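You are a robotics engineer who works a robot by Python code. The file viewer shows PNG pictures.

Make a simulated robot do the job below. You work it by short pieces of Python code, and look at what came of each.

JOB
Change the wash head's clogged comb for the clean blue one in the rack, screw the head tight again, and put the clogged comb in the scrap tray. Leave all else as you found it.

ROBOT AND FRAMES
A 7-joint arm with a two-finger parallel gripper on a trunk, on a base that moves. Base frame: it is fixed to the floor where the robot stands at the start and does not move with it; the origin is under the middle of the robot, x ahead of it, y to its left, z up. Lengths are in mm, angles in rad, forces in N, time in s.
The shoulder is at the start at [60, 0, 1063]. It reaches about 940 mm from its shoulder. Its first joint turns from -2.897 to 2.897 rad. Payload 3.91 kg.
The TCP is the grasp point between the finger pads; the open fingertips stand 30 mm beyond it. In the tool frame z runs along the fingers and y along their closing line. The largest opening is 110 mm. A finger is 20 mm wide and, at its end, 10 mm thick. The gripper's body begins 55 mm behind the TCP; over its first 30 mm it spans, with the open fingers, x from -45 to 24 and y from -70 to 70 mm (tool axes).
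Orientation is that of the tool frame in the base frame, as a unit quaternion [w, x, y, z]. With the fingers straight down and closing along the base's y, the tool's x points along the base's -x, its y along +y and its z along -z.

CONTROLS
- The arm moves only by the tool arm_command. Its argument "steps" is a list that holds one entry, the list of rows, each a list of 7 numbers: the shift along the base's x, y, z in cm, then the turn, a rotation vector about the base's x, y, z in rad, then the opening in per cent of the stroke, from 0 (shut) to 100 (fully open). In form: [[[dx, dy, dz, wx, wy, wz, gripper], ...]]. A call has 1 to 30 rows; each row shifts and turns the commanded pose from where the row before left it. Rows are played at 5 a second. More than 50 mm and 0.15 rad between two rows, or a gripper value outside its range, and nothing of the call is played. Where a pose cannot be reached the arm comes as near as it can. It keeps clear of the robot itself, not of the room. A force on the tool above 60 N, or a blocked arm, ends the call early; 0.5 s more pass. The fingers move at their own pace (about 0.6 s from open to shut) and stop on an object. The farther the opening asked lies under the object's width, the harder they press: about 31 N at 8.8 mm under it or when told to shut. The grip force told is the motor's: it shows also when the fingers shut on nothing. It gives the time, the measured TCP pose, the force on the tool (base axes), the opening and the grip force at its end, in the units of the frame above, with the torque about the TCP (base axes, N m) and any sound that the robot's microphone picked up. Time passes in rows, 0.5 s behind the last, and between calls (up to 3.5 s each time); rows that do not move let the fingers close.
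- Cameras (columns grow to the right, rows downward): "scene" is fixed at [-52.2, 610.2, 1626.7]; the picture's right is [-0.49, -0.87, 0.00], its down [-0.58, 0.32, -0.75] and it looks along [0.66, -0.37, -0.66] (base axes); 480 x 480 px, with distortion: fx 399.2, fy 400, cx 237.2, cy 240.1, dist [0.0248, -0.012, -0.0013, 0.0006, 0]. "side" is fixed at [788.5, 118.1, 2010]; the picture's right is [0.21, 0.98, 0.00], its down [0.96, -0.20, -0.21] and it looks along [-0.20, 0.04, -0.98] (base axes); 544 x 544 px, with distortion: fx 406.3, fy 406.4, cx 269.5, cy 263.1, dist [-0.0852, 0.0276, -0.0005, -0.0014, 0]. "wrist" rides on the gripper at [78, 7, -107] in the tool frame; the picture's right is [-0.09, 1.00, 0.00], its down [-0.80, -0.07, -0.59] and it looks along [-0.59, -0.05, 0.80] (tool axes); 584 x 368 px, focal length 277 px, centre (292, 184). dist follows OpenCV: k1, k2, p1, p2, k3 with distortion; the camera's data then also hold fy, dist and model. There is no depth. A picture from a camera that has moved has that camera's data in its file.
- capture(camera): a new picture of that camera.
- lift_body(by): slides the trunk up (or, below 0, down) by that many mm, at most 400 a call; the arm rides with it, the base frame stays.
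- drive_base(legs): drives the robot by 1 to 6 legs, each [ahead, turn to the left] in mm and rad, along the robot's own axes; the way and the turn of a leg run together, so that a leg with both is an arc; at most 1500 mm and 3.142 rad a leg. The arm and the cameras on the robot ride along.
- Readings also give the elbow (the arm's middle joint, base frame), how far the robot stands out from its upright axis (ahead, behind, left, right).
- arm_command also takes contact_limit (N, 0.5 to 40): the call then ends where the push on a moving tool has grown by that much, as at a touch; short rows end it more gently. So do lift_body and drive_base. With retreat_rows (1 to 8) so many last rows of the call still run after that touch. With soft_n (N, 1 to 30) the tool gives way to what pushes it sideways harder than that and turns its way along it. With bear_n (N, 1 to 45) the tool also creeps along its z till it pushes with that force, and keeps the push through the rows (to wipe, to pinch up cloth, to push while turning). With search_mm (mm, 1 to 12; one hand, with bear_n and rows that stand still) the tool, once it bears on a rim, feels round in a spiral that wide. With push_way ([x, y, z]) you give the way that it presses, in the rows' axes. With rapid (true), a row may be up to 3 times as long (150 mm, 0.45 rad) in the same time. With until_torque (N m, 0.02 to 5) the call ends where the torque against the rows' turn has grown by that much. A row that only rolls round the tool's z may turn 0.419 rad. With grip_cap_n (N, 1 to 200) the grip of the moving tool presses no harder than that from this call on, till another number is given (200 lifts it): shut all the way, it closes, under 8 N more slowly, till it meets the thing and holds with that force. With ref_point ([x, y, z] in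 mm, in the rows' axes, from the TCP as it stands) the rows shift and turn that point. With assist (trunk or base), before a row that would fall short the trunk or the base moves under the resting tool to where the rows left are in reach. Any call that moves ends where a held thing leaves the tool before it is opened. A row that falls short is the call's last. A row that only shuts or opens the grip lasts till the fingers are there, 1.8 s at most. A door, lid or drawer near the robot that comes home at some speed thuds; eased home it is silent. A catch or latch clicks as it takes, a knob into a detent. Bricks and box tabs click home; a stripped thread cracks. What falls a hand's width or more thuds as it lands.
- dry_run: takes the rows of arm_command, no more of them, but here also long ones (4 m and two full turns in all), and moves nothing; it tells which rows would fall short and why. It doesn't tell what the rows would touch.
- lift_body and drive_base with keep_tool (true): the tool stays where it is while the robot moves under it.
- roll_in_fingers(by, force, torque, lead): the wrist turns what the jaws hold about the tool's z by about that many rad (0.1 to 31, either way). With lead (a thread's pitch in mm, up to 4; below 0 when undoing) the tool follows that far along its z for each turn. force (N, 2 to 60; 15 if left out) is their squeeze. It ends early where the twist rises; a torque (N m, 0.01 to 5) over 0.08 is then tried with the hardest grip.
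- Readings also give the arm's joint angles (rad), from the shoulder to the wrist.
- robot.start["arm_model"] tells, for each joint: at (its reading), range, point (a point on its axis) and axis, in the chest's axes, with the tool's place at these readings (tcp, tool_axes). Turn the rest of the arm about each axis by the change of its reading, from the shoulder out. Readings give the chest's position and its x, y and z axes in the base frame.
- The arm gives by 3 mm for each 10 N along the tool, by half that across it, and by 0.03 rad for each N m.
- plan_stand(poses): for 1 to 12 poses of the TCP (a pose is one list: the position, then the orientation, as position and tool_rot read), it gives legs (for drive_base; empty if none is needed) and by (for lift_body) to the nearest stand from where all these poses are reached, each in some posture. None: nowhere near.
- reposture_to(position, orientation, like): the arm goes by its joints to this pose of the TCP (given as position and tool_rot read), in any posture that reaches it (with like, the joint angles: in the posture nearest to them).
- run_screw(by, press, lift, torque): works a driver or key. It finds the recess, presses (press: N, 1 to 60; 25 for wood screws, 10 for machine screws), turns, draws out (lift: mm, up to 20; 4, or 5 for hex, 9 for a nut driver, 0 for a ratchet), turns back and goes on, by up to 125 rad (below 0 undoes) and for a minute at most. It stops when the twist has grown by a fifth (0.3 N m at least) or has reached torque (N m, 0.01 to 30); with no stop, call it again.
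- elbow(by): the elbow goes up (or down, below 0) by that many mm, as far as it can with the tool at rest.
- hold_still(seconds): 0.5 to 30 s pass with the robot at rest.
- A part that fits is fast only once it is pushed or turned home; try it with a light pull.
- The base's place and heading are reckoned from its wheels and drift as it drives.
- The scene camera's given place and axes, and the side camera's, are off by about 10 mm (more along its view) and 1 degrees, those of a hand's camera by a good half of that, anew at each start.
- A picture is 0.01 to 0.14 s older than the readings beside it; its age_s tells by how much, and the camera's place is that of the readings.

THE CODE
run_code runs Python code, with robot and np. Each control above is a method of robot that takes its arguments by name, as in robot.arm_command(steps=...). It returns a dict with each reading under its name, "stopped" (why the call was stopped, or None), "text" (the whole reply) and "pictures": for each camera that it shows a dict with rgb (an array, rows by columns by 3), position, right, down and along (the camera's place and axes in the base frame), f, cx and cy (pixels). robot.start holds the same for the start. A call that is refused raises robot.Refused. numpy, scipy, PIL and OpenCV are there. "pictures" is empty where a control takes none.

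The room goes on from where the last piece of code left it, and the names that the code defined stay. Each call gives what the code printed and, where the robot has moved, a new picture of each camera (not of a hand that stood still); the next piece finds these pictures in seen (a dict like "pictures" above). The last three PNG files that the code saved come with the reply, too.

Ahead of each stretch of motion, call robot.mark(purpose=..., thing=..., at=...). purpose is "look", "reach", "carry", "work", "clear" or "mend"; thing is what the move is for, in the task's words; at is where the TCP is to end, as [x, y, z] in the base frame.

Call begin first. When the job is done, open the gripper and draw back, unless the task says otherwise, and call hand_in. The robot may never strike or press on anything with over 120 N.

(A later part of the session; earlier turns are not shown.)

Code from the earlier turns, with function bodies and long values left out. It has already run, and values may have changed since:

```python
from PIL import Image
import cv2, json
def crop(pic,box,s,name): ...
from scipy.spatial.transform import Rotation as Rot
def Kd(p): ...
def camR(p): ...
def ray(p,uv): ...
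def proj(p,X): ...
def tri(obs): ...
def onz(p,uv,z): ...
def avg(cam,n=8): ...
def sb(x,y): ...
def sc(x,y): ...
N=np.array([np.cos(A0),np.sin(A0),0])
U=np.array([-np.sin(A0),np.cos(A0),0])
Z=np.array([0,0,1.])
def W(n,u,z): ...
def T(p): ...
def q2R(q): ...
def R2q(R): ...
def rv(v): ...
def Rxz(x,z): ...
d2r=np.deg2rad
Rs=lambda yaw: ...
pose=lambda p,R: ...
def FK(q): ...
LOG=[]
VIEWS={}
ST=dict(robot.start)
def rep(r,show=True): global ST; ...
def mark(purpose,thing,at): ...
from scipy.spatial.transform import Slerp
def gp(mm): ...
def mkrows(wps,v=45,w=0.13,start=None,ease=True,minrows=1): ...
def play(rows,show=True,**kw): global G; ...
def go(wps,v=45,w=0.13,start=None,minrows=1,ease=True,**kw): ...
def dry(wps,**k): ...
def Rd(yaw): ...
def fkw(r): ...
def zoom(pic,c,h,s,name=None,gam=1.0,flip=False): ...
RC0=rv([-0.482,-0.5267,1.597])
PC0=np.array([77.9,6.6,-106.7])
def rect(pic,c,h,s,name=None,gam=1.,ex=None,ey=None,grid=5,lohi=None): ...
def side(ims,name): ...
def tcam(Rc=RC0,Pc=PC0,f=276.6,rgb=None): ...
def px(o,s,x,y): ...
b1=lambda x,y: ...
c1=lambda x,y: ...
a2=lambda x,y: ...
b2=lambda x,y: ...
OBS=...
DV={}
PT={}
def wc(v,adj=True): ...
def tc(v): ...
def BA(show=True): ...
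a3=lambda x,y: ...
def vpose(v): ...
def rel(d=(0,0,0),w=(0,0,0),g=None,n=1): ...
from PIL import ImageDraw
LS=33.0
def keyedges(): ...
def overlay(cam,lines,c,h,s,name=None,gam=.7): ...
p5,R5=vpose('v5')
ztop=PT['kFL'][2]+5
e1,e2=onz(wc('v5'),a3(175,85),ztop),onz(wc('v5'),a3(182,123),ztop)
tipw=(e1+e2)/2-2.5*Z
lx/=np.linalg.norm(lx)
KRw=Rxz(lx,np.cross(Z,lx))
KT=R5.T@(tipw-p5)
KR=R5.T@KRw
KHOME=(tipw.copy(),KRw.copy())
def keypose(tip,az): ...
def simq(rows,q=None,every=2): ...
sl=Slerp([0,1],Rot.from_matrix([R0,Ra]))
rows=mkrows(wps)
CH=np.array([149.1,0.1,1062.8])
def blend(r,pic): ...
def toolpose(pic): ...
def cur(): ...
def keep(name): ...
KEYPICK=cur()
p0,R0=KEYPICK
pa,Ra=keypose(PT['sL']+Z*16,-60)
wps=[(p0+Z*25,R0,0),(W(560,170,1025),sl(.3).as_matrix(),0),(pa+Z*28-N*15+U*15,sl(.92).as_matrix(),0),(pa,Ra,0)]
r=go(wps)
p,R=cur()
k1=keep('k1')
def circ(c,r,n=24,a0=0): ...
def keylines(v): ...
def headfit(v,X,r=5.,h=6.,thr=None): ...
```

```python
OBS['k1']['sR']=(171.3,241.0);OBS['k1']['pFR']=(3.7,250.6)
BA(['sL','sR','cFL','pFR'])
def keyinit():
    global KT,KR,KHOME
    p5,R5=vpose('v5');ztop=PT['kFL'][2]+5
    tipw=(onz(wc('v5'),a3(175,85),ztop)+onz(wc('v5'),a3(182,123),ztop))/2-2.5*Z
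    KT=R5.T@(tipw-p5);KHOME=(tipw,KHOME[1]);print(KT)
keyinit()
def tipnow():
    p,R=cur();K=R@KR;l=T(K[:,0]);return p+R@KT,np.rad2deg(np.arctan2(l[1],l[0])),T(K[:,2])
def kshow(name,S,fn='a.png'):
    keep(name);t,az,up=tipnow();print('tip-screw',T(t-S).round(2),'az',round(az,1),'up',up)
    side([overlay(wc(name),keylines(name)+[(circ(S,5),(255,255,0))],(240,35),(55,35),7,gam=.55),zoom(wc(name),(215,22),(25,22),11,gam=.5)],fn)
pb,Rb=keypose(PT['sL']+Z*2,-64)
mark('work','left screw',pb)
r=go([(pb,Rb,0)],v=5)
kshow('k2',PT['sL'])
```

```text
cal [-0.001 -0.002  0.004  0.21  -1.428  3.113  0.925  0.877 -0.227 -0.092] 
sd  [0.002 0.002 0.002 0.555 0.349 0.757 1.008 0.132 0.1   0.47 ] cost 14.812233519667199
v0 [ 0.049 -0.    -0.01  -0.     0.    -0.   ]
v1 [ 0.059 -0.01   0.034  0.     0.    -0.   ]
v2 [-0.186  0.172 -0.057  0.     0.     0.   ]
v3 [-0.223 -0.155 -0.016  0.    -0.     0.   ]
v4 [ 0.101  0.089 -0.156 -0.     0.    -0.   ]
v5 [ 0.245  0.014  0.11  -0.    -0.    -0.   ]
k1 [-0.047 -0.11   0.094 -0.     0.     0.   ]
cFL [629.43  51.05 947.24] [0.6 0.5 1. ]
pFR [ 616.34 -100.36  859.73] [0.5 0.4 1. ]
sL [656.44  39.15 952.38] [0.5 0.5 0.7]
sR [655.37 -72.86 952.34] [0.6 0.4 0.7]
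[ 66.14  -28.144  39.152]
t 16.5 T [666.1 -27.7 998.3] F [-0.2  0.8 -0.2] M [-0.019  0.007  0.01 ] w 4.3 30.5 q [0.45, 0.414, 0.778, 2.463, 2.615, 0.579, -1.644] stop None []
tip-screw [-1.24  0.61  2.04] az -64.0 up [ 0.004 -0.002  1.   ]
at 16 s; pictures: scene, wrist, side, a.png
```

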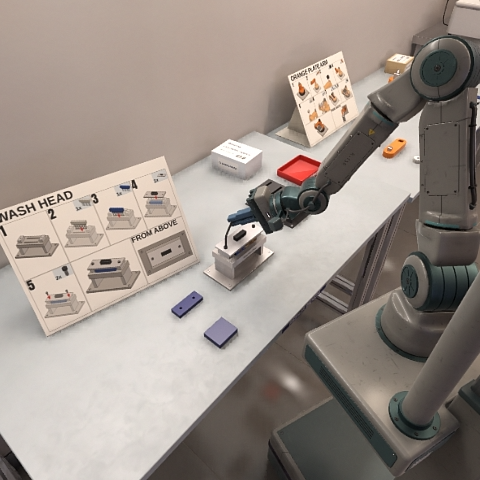

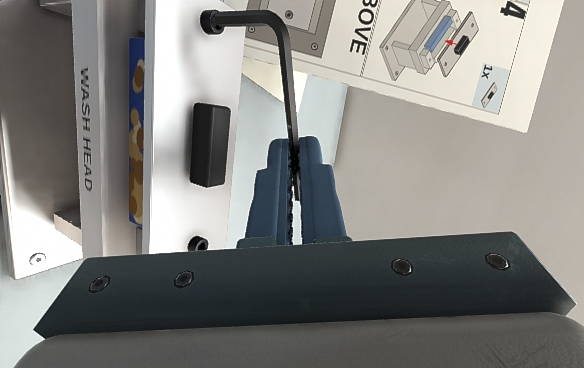

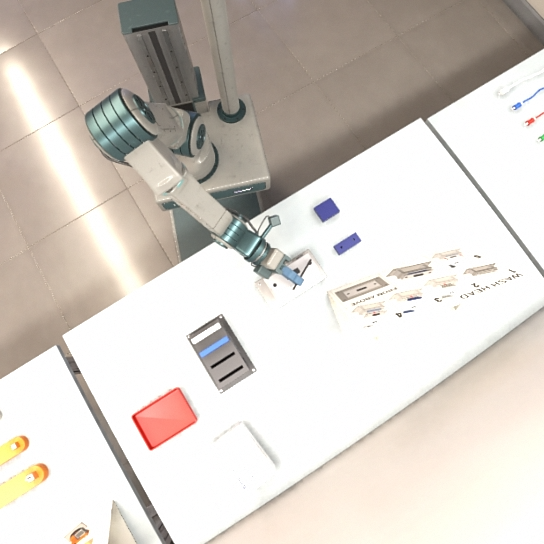

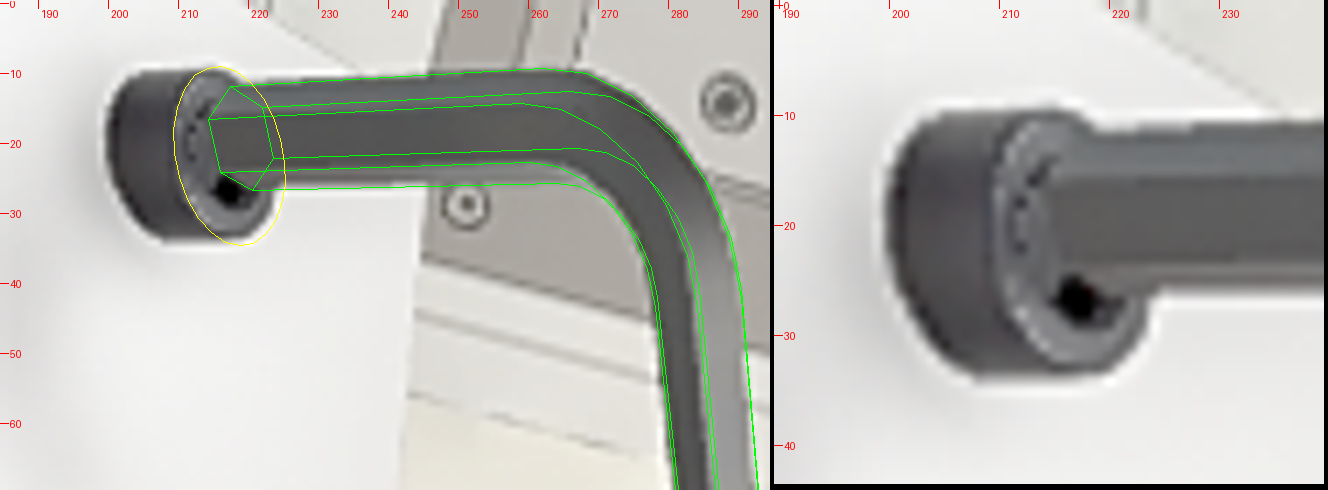

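```python
t,az,up=tipnow();e=T(PT['sL']-t)
r=play(rel(W(e[0],e[1],-.7))+rel(-5*Z,n=6),contact_limit=3.5)
kshow('k3',PT['sL'])
```

```text
t 18.2 T [668.9 -27.7 991.9] F [-0.  -0.1  0. ] M [-0.022 -0.002  0.03 ] w 4.3 30.6 q [0.431, 0.433, 0.759, 2.459, 2.623, 0.59, -1.665] stop None []
tip-screw [ 0.88  0.5  -3.94] az -63.9 up [ 0.003 -0.001  1.   ]
at 18 s; pictures: scene, wrist, side, a.png
```

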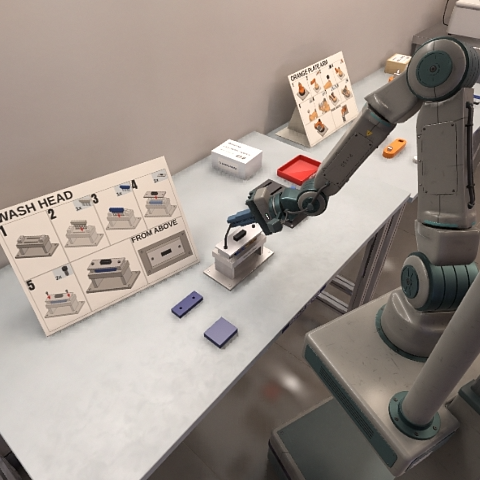

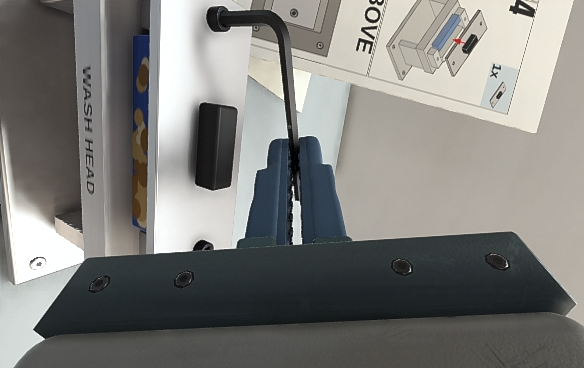

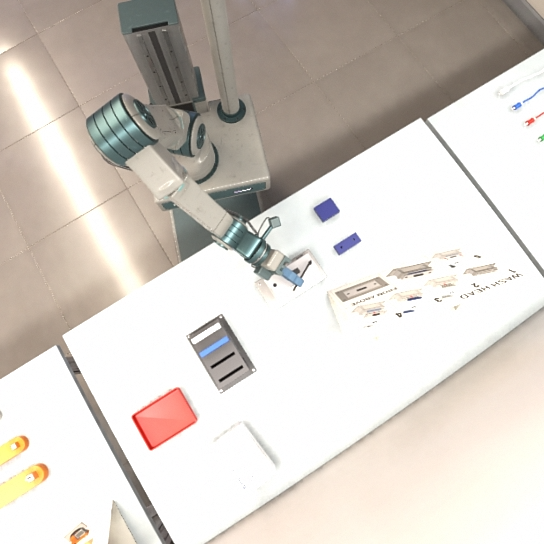

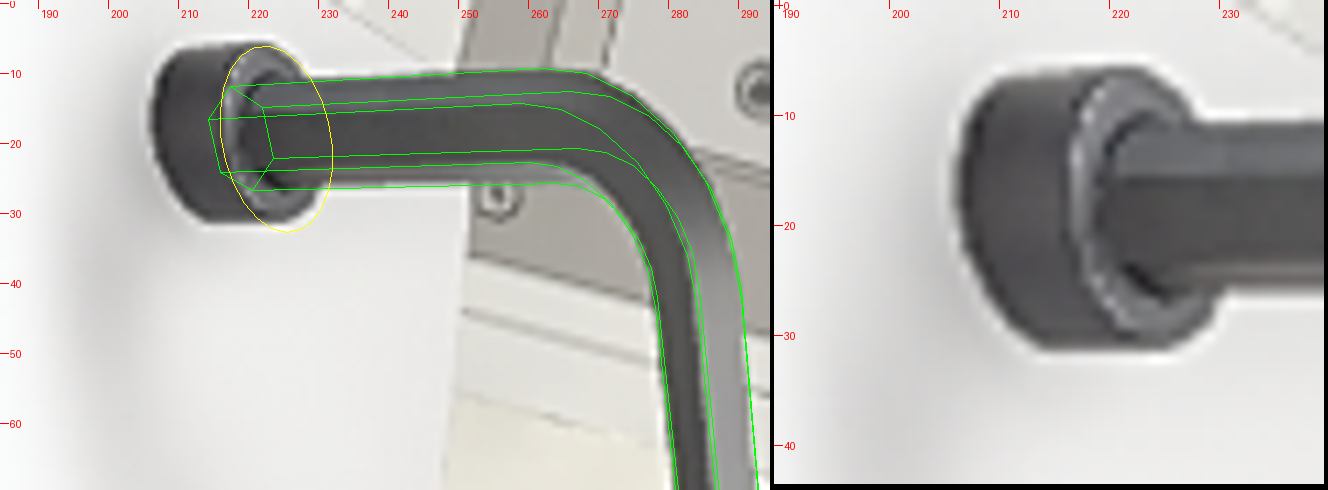

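```python
def screwM(S):
    p=np.array(ST['position']);return (np.array(ST['wrist_torque'])+np.cross((p-S)/1000,ST['ft_force']))
def turn(S,deg,step=2.5,dz=0,shift=None,pre=None,**kw):
    p,R=cur();n=max(1,int(np.ceil(abs(deg)/step)))
    d=Z*dz+(0 if shift is None else shift)
    r=play((pre or [])+rel(d,Z*d2r(deg),n=n),ref_point=[float(x) for x in S-p],**kw)
    t,az,up=tipnow();print('  M about screw',T(screwM(S)).round(3),'tip-screw',T(t-S).round(2),'az',round(az,1));return r
SL=PT['sL']+W(.3,.4,0)
r=turn(SL,14,pre=rel(-.8*Z))
kshow('k4',SL)
overlay(tc('k4'),[KT+e@KR.T for e in keyedges()],(270,105),(80,105),5,'b.png')
```

```text
t 19.9 T [684.1 -24.2 992.2] F [-0.7  1.2  0.9] M [0.015 0.069 0.02 ] w 4.3 31.5 q [0.628, 0.599, 0.946, 2.328, 2.15, 0.412, -1.492] stop None []
  M about screw [-0.091  0.016  0.008] tip-screw [ 0.11  0.91 -3.3 ] az -50.3
tip-screw [ 0.11  0.91 -3.3 ] az -50.3 up [ 0.007 -0.002  1.   ]
b.png origin [190   0] 5
at 20 s; pictures: scene, wrist, side, a.png, b.png
```

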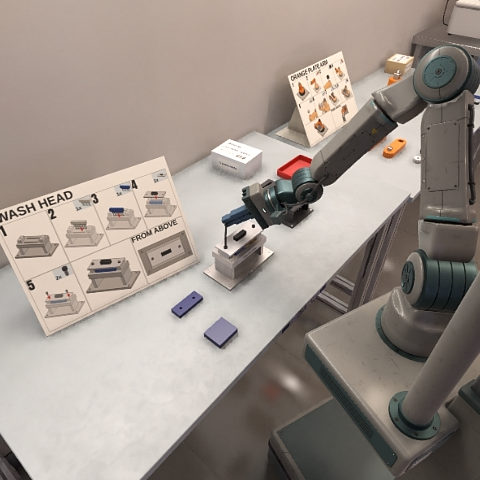

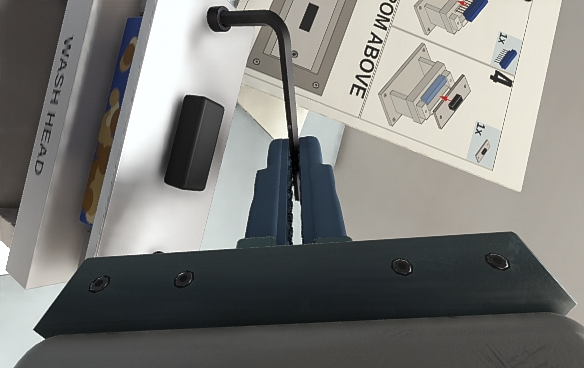

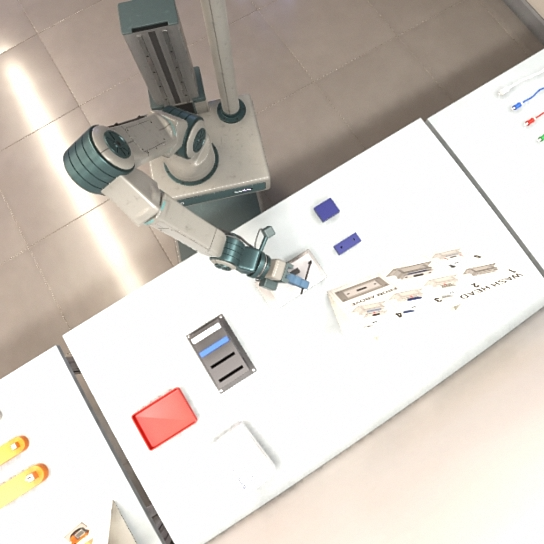

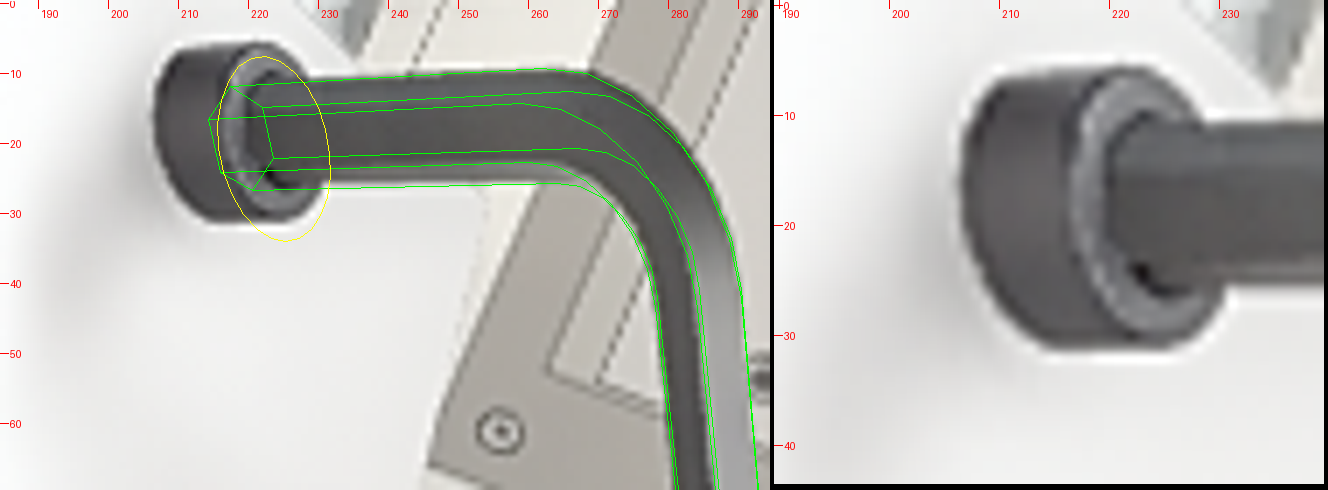

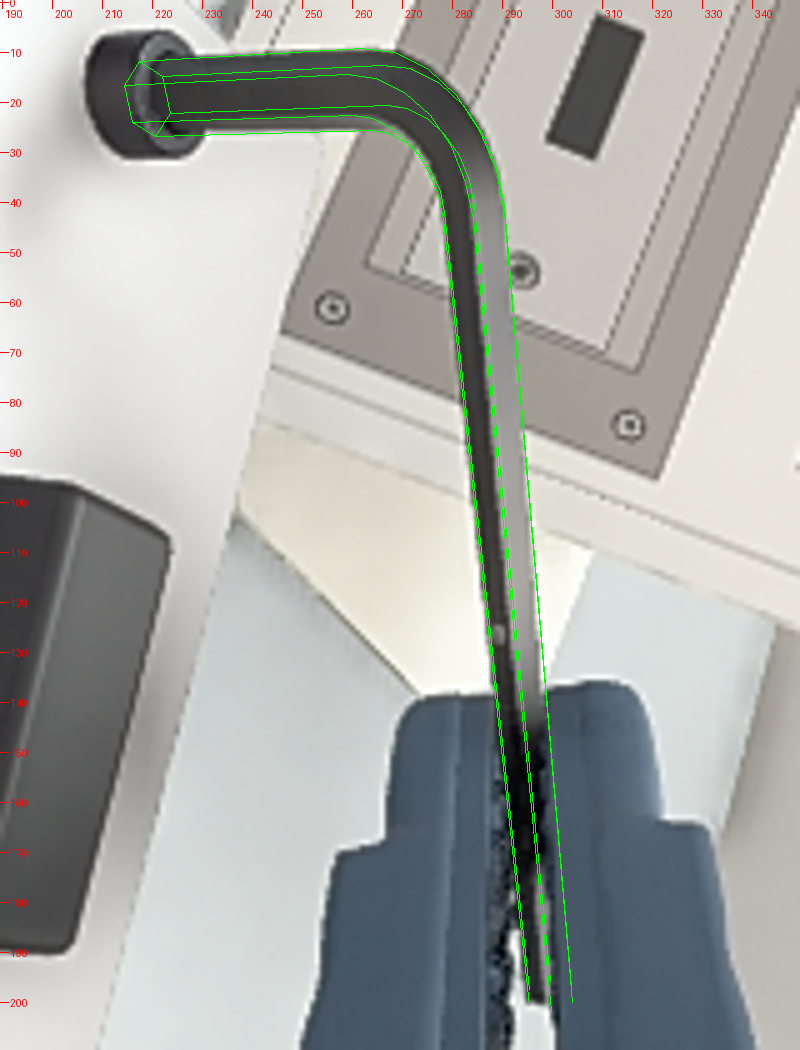

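```python
for i in range(3):
    r=turn(SL,6,step=3)
    if abs(screwM(SL)[2])>.25 or r['stopped']: break
print(r['elbow'])
kshow('k5',SL)
overlay(tc('k5'),[KT+e@KR.T for e in keyedges()],(270,105),(80,105),5,'b.png')
```

```text
t 20.6 T [689.9 -21.7 992.6] F [0.3 1.  1.4] M [ 0.123 -0.014 -0.08 ] w 4.3 31.1 q [0.705, 0.712, 1.045, 2.267, 1.876, 0.319, -1.356] stop None []
  M about screw [-0.002 -0.05  -0.032] tip-screw [-0.08  0.   -3.52] az -44.3
t 21.5 T [697.5 -16.2 991.2] F [ 1.1 -1.4  1.5] M [ 0.044  0.09  -0.05 ] w 4.3 31.3 q [0.74, 0.82, 1.124, 2.196, 1.381, 0.239, -0.967] stop None []
  M about screw [ 0.014  0.072 -0.045] tip-screw [ 0.34  1.34 -3.93] az -38.5
t 22.4 T [702.8 -12.2 994.2] F [ 2.4 -0.6  2.2] M [ 0.074 -0.059 -0.12 ] w 4.3 31.3 q [0.639, 0.754, 0.986, 2.124, 1.173, 0.414, -0.789] stop None []
  M about screw [-0.017 -0.062 -0.024] tip-screw [ 0.23  0.35 -3.33] az -32.1
[449.1, -137.3, 1324.0]
tip-screw [ 0.23  0.35 -3.33] az -32.1 up [-0.001 -0.002  1.   ]
b.png origin [190   0] 5
at 22 s; pictures: scene, wrist, side, a.png, b.png
```

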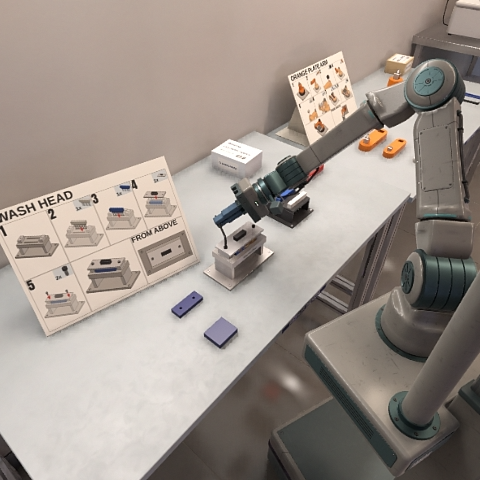

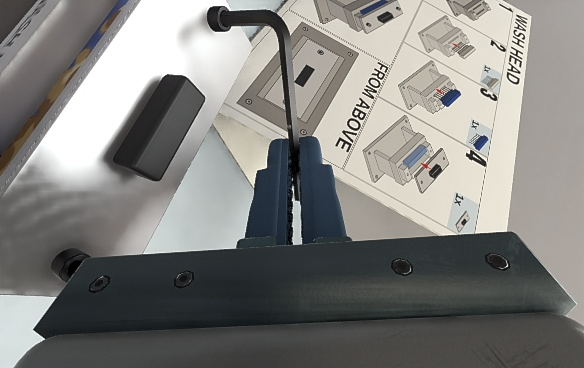

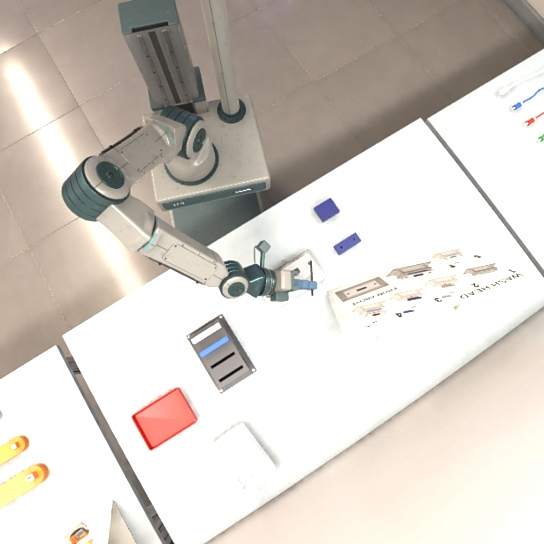

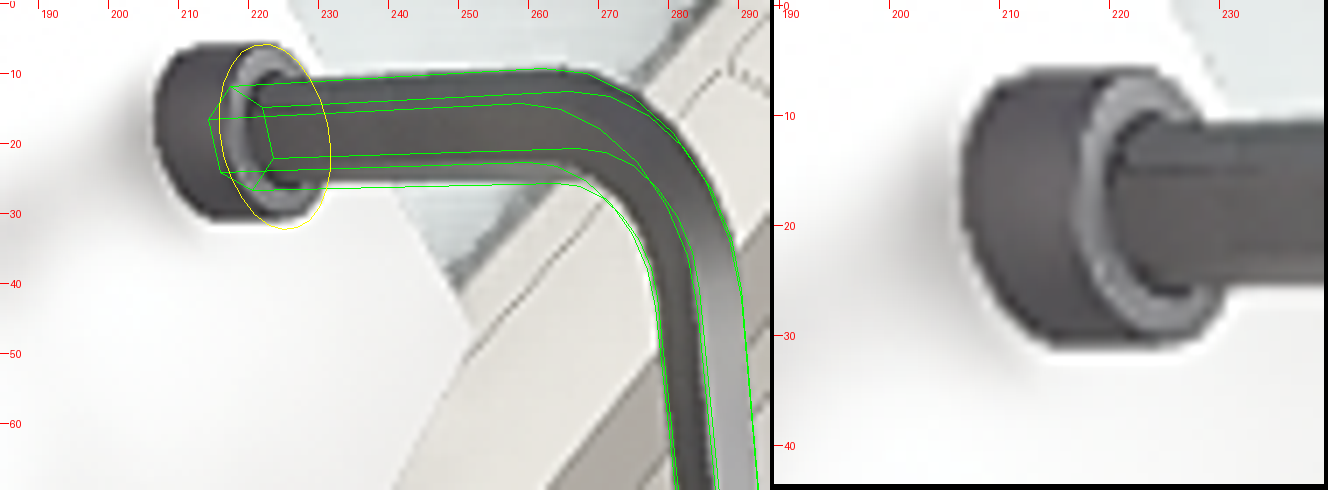

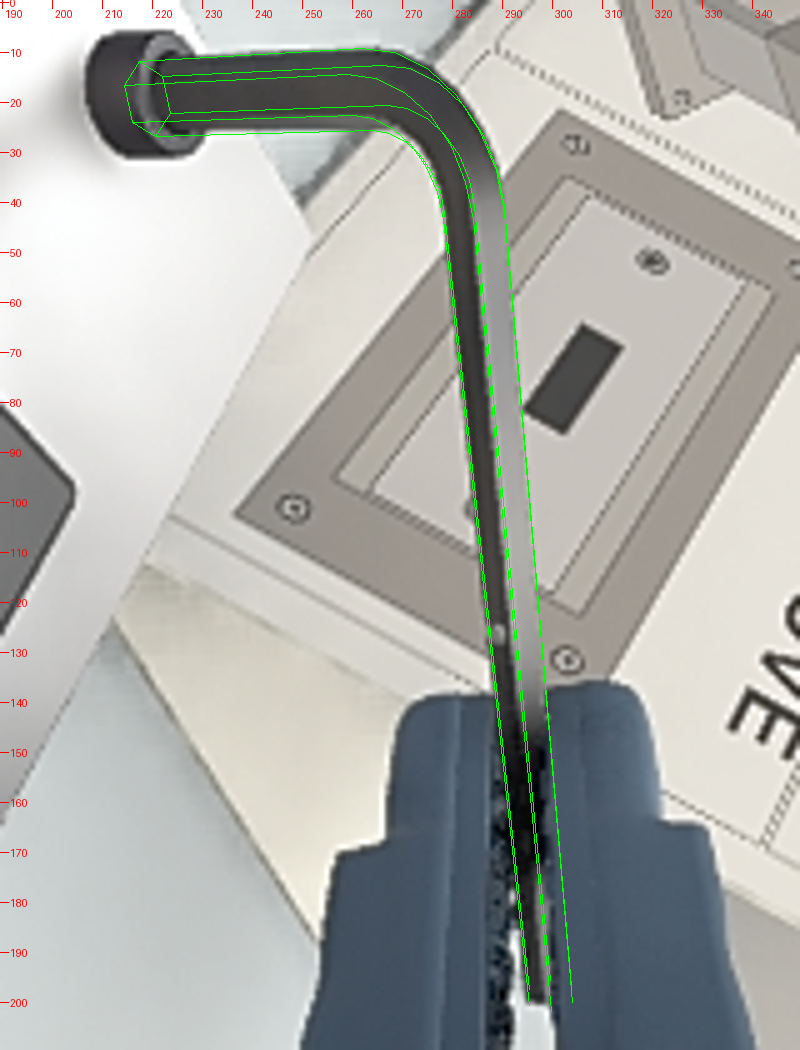

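```python
r=turn(SL,14,step=3.5,dz=.2)
if abs(screwM(SL)[2])<.15:
    r=play(rel(16*Z,n=3))
    keep('k6')
    side([rect(wc('k1'),PT['sL'],7,24,gam=.6,grid=2,lohi=(0,160)),rect(wc('k6'),PT['sL'],7,24,gam=.6,grid=2,lohi=(0,160)),rect(wc('k6'),PT['sR'],7,24,gam=.6,grid=2,lohi=(0,120)),rect(wc('k5'),PT['sR'],7,24,gam=.6,grid=2,lohi=(0,100))],'a.png')
```

```text
t 23.8 T [712.6   0.  992. ] F [-0.4  0.1  2. ] M [0.091 0.073 0.02 ] w 4.3 30.8 q [0.476, 0.757, 0.826, 1.95, 0.888, 0.681, -0.613] stop None []
  M about screw [ 0.006 -0.054  0.013] tip-screw [-0.42  0.13 -3.44] az -18.1
t 24.7 T [ 712.4    0.8 1007.9] F [-0.4 -0.2 -0.7] M [ 0.009 -0.003 -0.03 ] w 4.3 31.3 q [0.482, 0.721, 0.833, 1.948, 0.888, 0.703, -0.585] stop None []
at 25 s; pictures: scene, wrist, side, a.png
```

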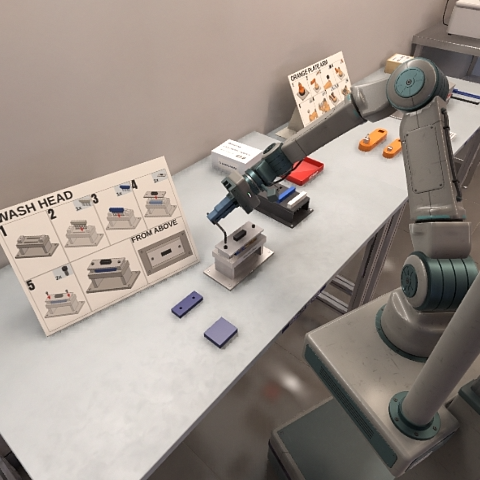

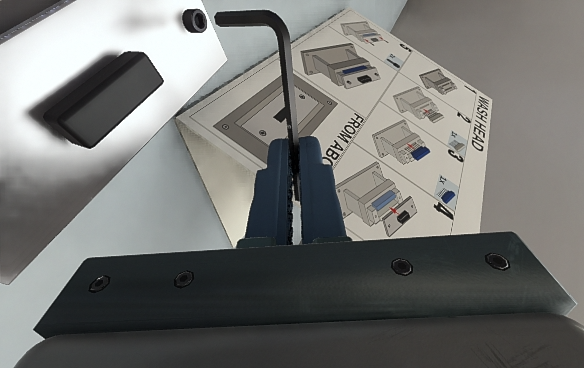

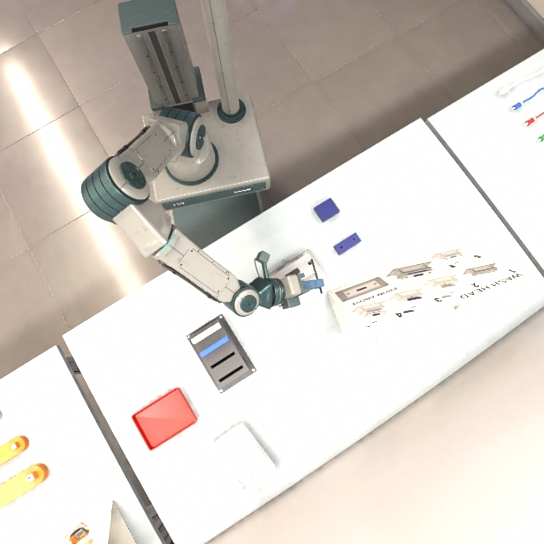

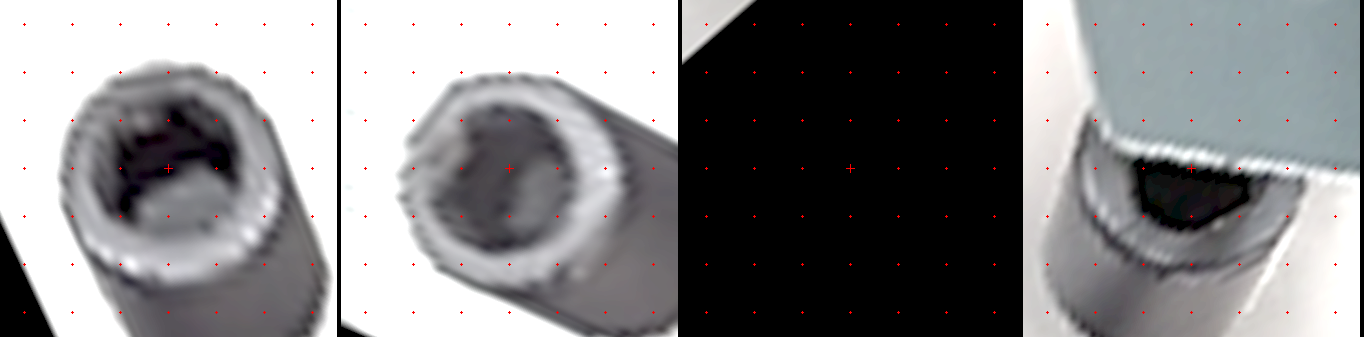

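```python
def hexl(c,az,r=3.1,d0=.5,d1=3.6):
    a=circ(c-d0*Z,r,6,az);b=circ(c-d1*Z,r,6,az);return [a,b]+[np.array([a[i],b[i]]) for i in range(6)]
def enh(cam,lo,hi):
    c=dict(cam);c['rgb']=(np.clip((cam['rgb'].astype(float)-lo)/(hi-lo),0,1)*255).astype(np.uint8);return c
VIEWS['k6']['pic']['rgb']=avg('wrist',12)['rgb']
def locS(v,S): return onz(wc(v),headfit(v,S),S[2])
s1,s6=locS('k1',PT['sL']),locS('k6',PT['sL'])
c1_,c6=enh(wc('k1'),0,90),enh(wc('k6'),5,55)
side([zoom(c1_,(195,18),14,15),zoom(c6,(198,21),14,15),overlay(c6,hexl(s6,-30),(198,21),14,15,gam=1)],'a.png')
side([overlay(c1_,hexl(s1,-5),(195,18),14,15,gam=1),zoom(c6,(198,21),14,15),overlay(c6,hexl(s6,-5),(198,21),14,15,gam=1)],'b.png')
Image.fromarray(VIEWS['k6']['pic']['rgb'][0:250,170:500]).rotate(90,expand=True).resize((1000,1320),Image.LANCZOS).save('c.png')
```

```text
wrist noise 2.498176776882385
k1 shift [0.052 0.018] size 0.99
k6 shift [-1.519 -1.454] size 1.042
at 25 s; pictures: a.png, b.png, c.png
```

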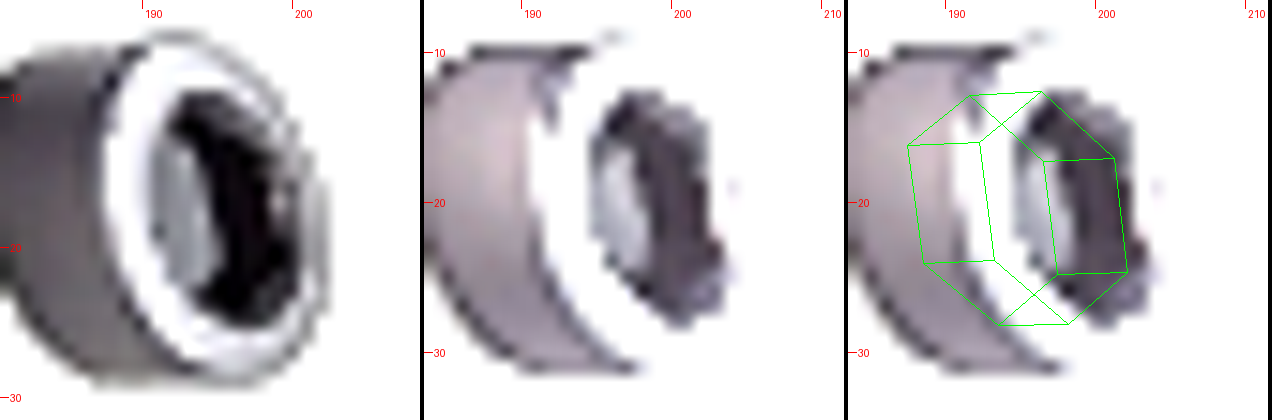

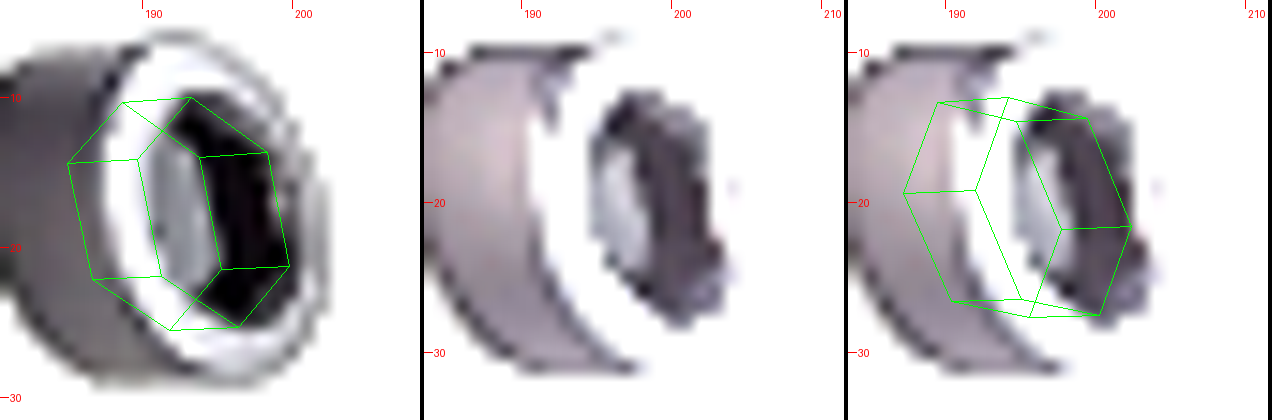

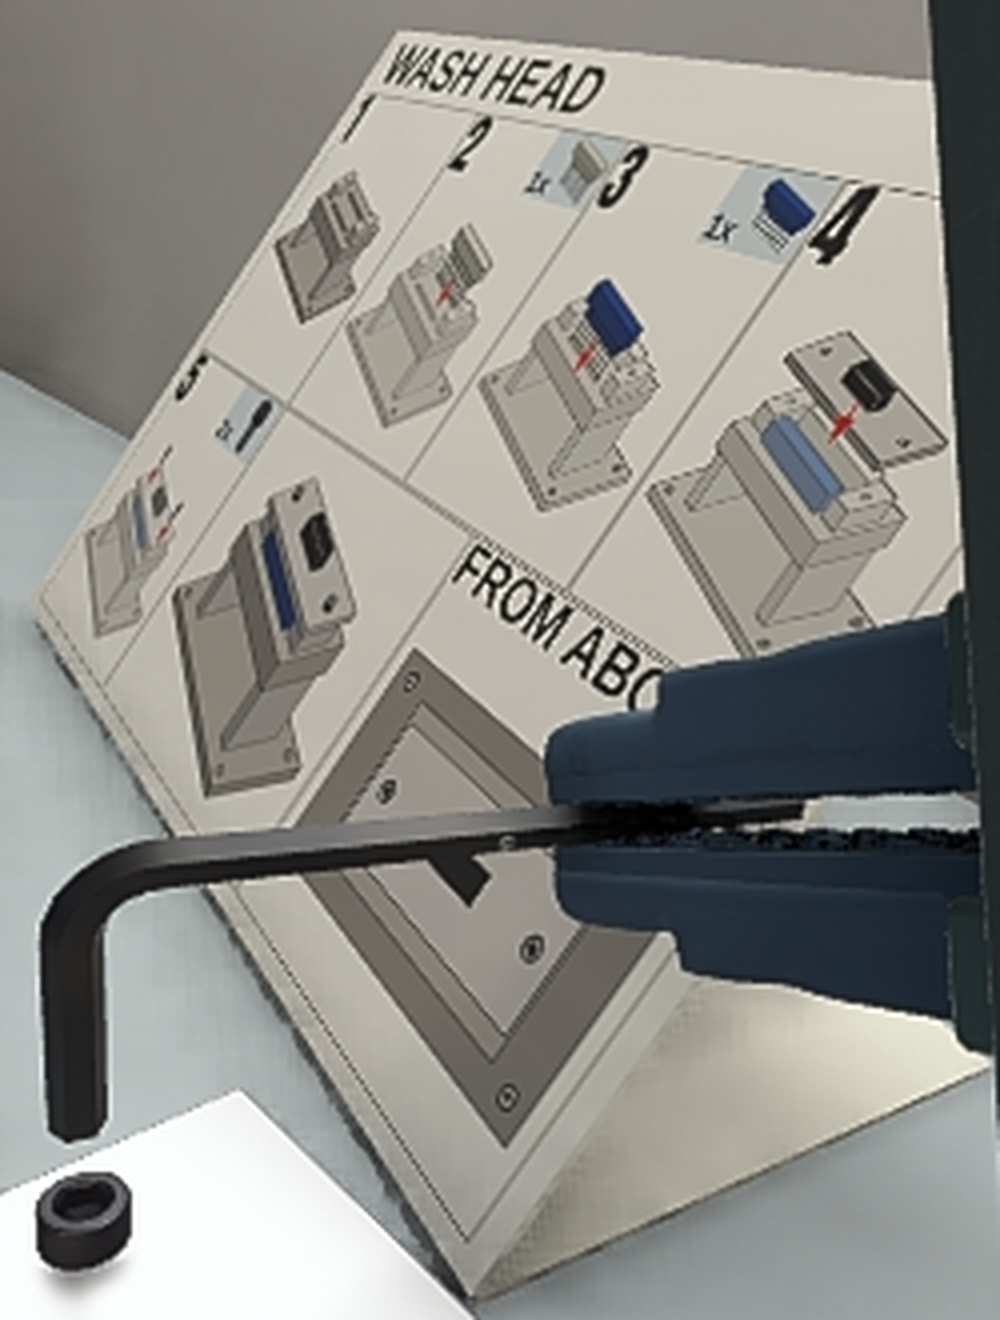

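```python
SR=PT['sR']+W(.3,.4,0)
p0,R0=cur()
pb,Rb=keypose(SR+Z*6,-4)
mark('carry','hex key to the right screw',pb)
r=go([(*keypose(W(656,15,975),-15),0),(*keypose(W(656,-62,973),-5),0),(pb,Rb,0)],v=28)
kshow('k7',SR)
side([rect(wc('k7'),PT['sR'],7,24,gam=.6,grid=2,lohi=(0,140))],'b.png')
```

```text
t 26.1 T [ 717.6  -96.4 1002.3] F [-0.5 -0.  -0.1] M [-0.032  0.001 -0.01 ] w 4.3 31.2 q [0.489, 0.827, 0.693, 1.653, 0.585, 1.133, -0.543] stop None []
tip-screw [-2.   -0.07  6.67] az -3.8 up [0.003 0.002 1.   ]
at 26 s; pictures: scene, wrist, side, a.png, b.png
```

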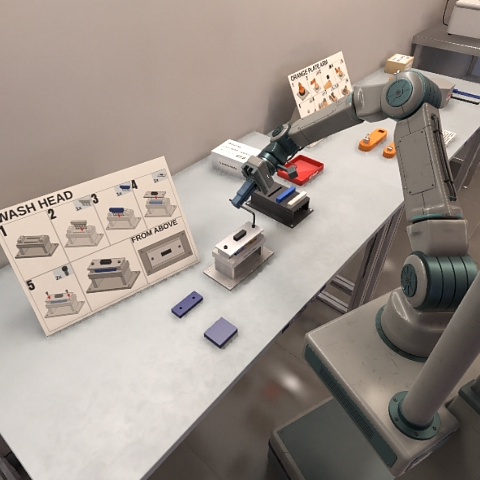

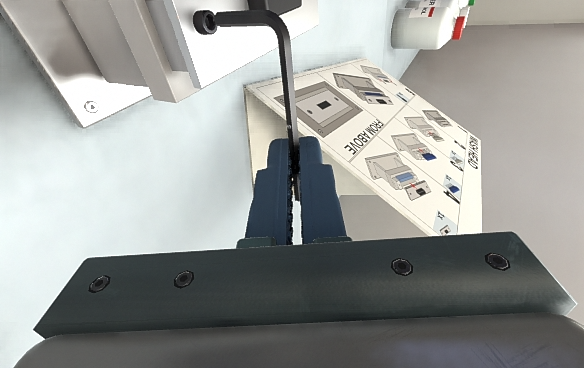

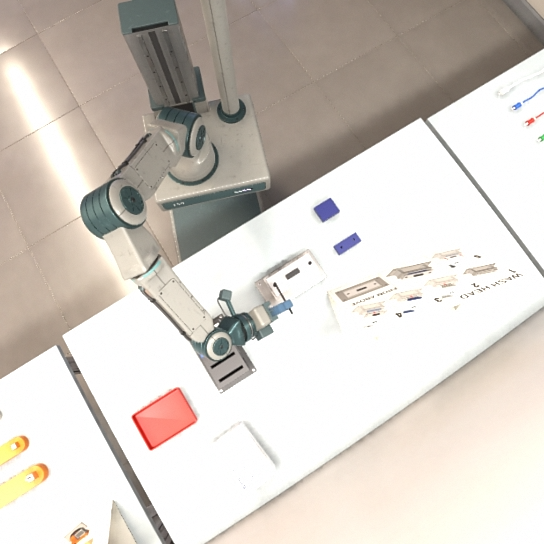

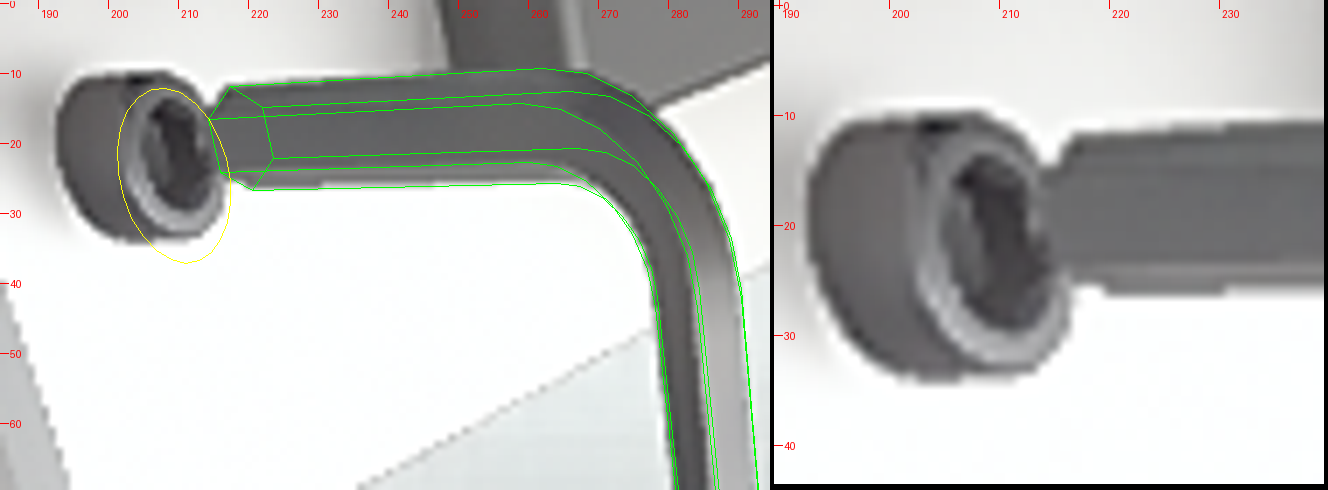

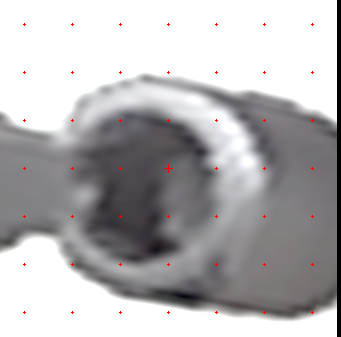

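```python
SR=PT['sR']+W(-.7,.5,0)
t,az,up=tipnow();e=T(SR-t);print(e)
mark('work','right screw',cur()[0]+SR-t-4*Z)
r=play(rel(W(e[0],e[1],e[2]+1.2),n=2)+rel(-5.6*Z,n=5),contact_limit=3.5)
t,az,up=tipnow();print(T(t-SR))
if T(t-SR)[2]<-2.8:
    r=turn(SR,16,step=1.3,until_torque=0.12)
kshow('k8',SR)
```

```text
[ 1.003  0.173 -6.67 ]
t 27.9 T [721.  -96.2 994.5] F [-0.2  0.6 -0.1] M [ 0.041  0.081 -0.01 ] w 4.3 31.0 q [0.482, 0.846, 0.688, 1.644, 0.581, 1.129, -0.543] stop stopped in row 7: the force on the tool changed by as much as was asked; the commanded pose now lies on the row's line, as far along as the tool got []
time_s: 27.9
position: [709.3, 161.2, 994.5]
tool_rot: [-0.076, -0.121, 0.857, 0.495]
ft_force: [-0.4, 0.5, -0.1]
wrist_torque: [0.01, 0.09, -0.01]
gripper_width: 4.3
grasp_force: 31.0
joint angles: [0.482, 0.846, 0.688, 1.644, 0.581, 1.129, -0.543]
elbow: [488.3, -117.3, 1291.6]
joints allow a turn about the tool's z of: [3.84, -3.665]
trunk travel left (down, up): [-508.0, 102.0]
robot x, y, heading: [152.8, -1.9, -0.002]
stands out: [671.0, 250.0, 258.0, 258.0]
chest position: [148.2, 1.2, 1062.7]
chest axes: [[1.0, -0.001, 0.0], [0.001, 1.0, -0.0001], [0.0, 0.0001, 1.0]]
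stopped in row 7: the force on the tool changed by as much as was asked; the commanded pose now lies on the row's line, as far along as the tool got
[ 1.202  0.076 -0.218]
tip-screw [ 1.2   0.08 -0.22] az -3.9 up [ 0.01  -0.003  1.   ]
at 28 s; pictures: scene, wrist, side, a.png
```

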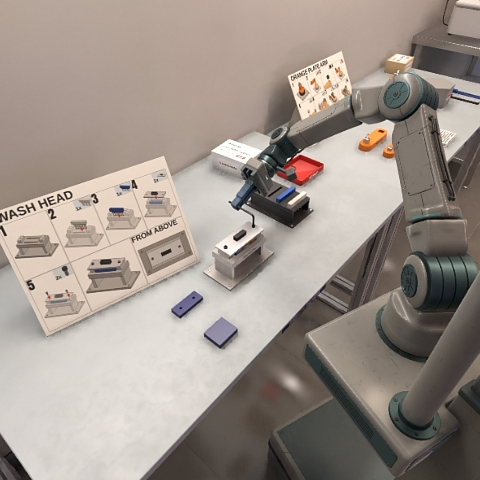

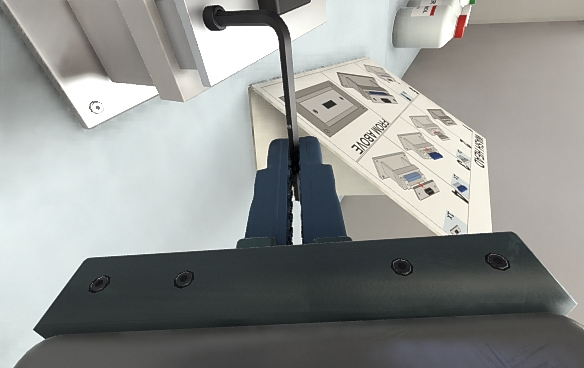

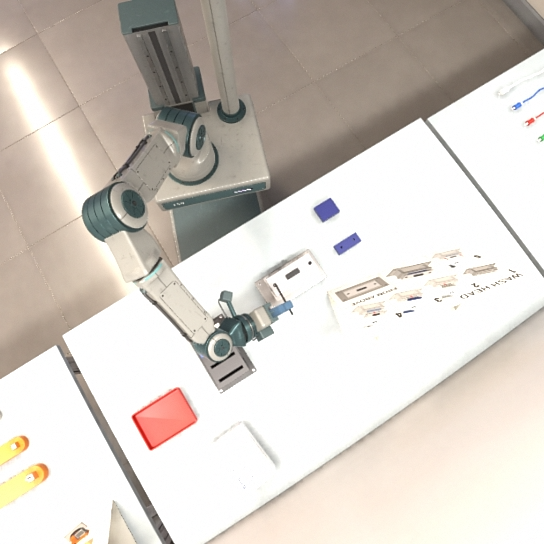

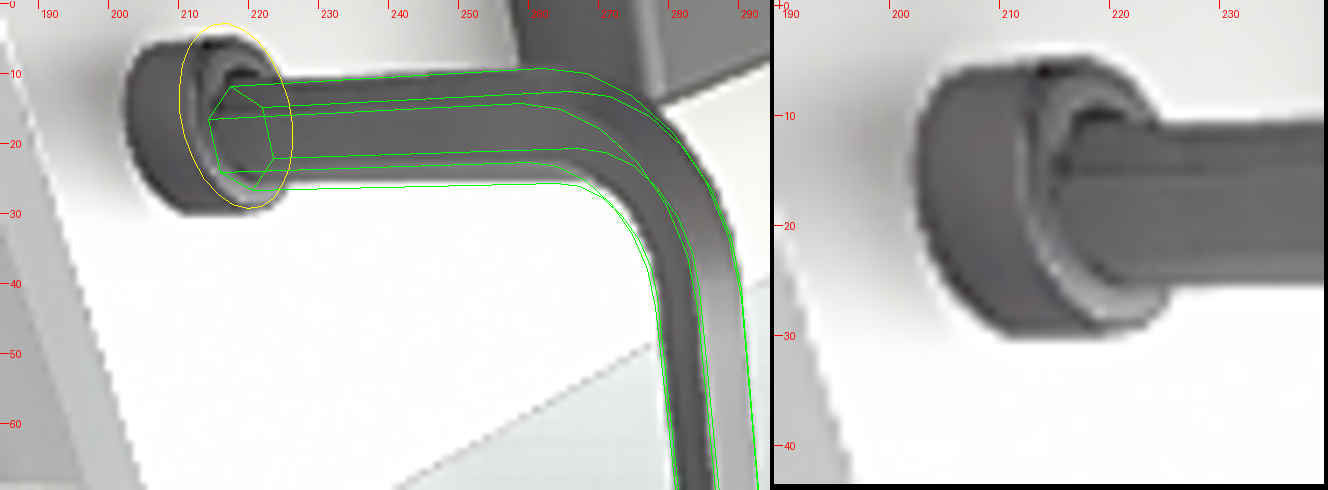

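```python
r=play(rel(W(-.7,0,.2))+rel(-4.6*Z,n=5),contact_limit=3.5)
t,az,up=tipnow();print(T(t-SR))
if T(t-SR)[2]<-2.5:
    r=turn(SR,16,step=1.3,until_torque=0.12)
kshow('k9',SR)
```

```text
t 29.5 T [719.3 -96.1 992.9] F [-3.1  2.1 -0.5] M [ 0.073  0.111 -0.01 ] w 4.3 30.9 q [0.48, 0.846, 0.686, 1.648, 0.579, 1.122, -0.546] stop stopped in row 6: the force on the tool changed by as much as was asked; the commanded pose now lies on the row's line, as far along as the tool got []
time_s: 29.5
position: [707.7, 160.7, 992.9]
tool_rot: [-0.075, -0.122, 0.858, 0.493]
ft_force: [-3.6, 0.9, -0.5]
wrist_torque: [0.03, 0.13, -0.01]
gripper_width: 4.3
grasp_force: 30.9
joint angles: [0.48, 0.846, 0.686, 1.648, 0.579, 1.122, -0.546]
elbow: [488.3, -119.9, 1292.5]
joints allow a turn about the tool's z of: [3.84, -3.665]
trunk travel left (down, up): [-508.0, 102.0]
robot x, y, heading: [152.7, -1.9, -0.002]
stands out: [670.0, 250.0, 258.0, 258.0]
chest position: [148.1, 1.2, 1062.7]
chest axes: [[1.0, -0.001, 0.0002], [0.001, 1.0, 0.0], [-0.0002, 0.0, 1.0]]
stopped in row 6: the force on the tool changed by as much as was asked; the commanded pose now lies on the row's line, as far along as the tool got
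[ 0.76   0.475 -2.879]
t 32.4 T [724.3 -78.3 992.7] F [-4.2 -0.1  0.1] M [-0.029  0.181  0.04 ] w 4.3 31.5 q [0.36, 0.934, 0.674, 1.457, 0.429, 1.356, -0.546] stop None []
  M about screw [-0.024  0.004  0.005] tip-screw [ 0.75 -0.67 -2.93] az 12.2
tip-screw [ 0.75 -0.67 -2.93] az 12.2 up [0.01  0.006 1.   ]
at 32 s; pictures: scene, wrist, side, a.png
```

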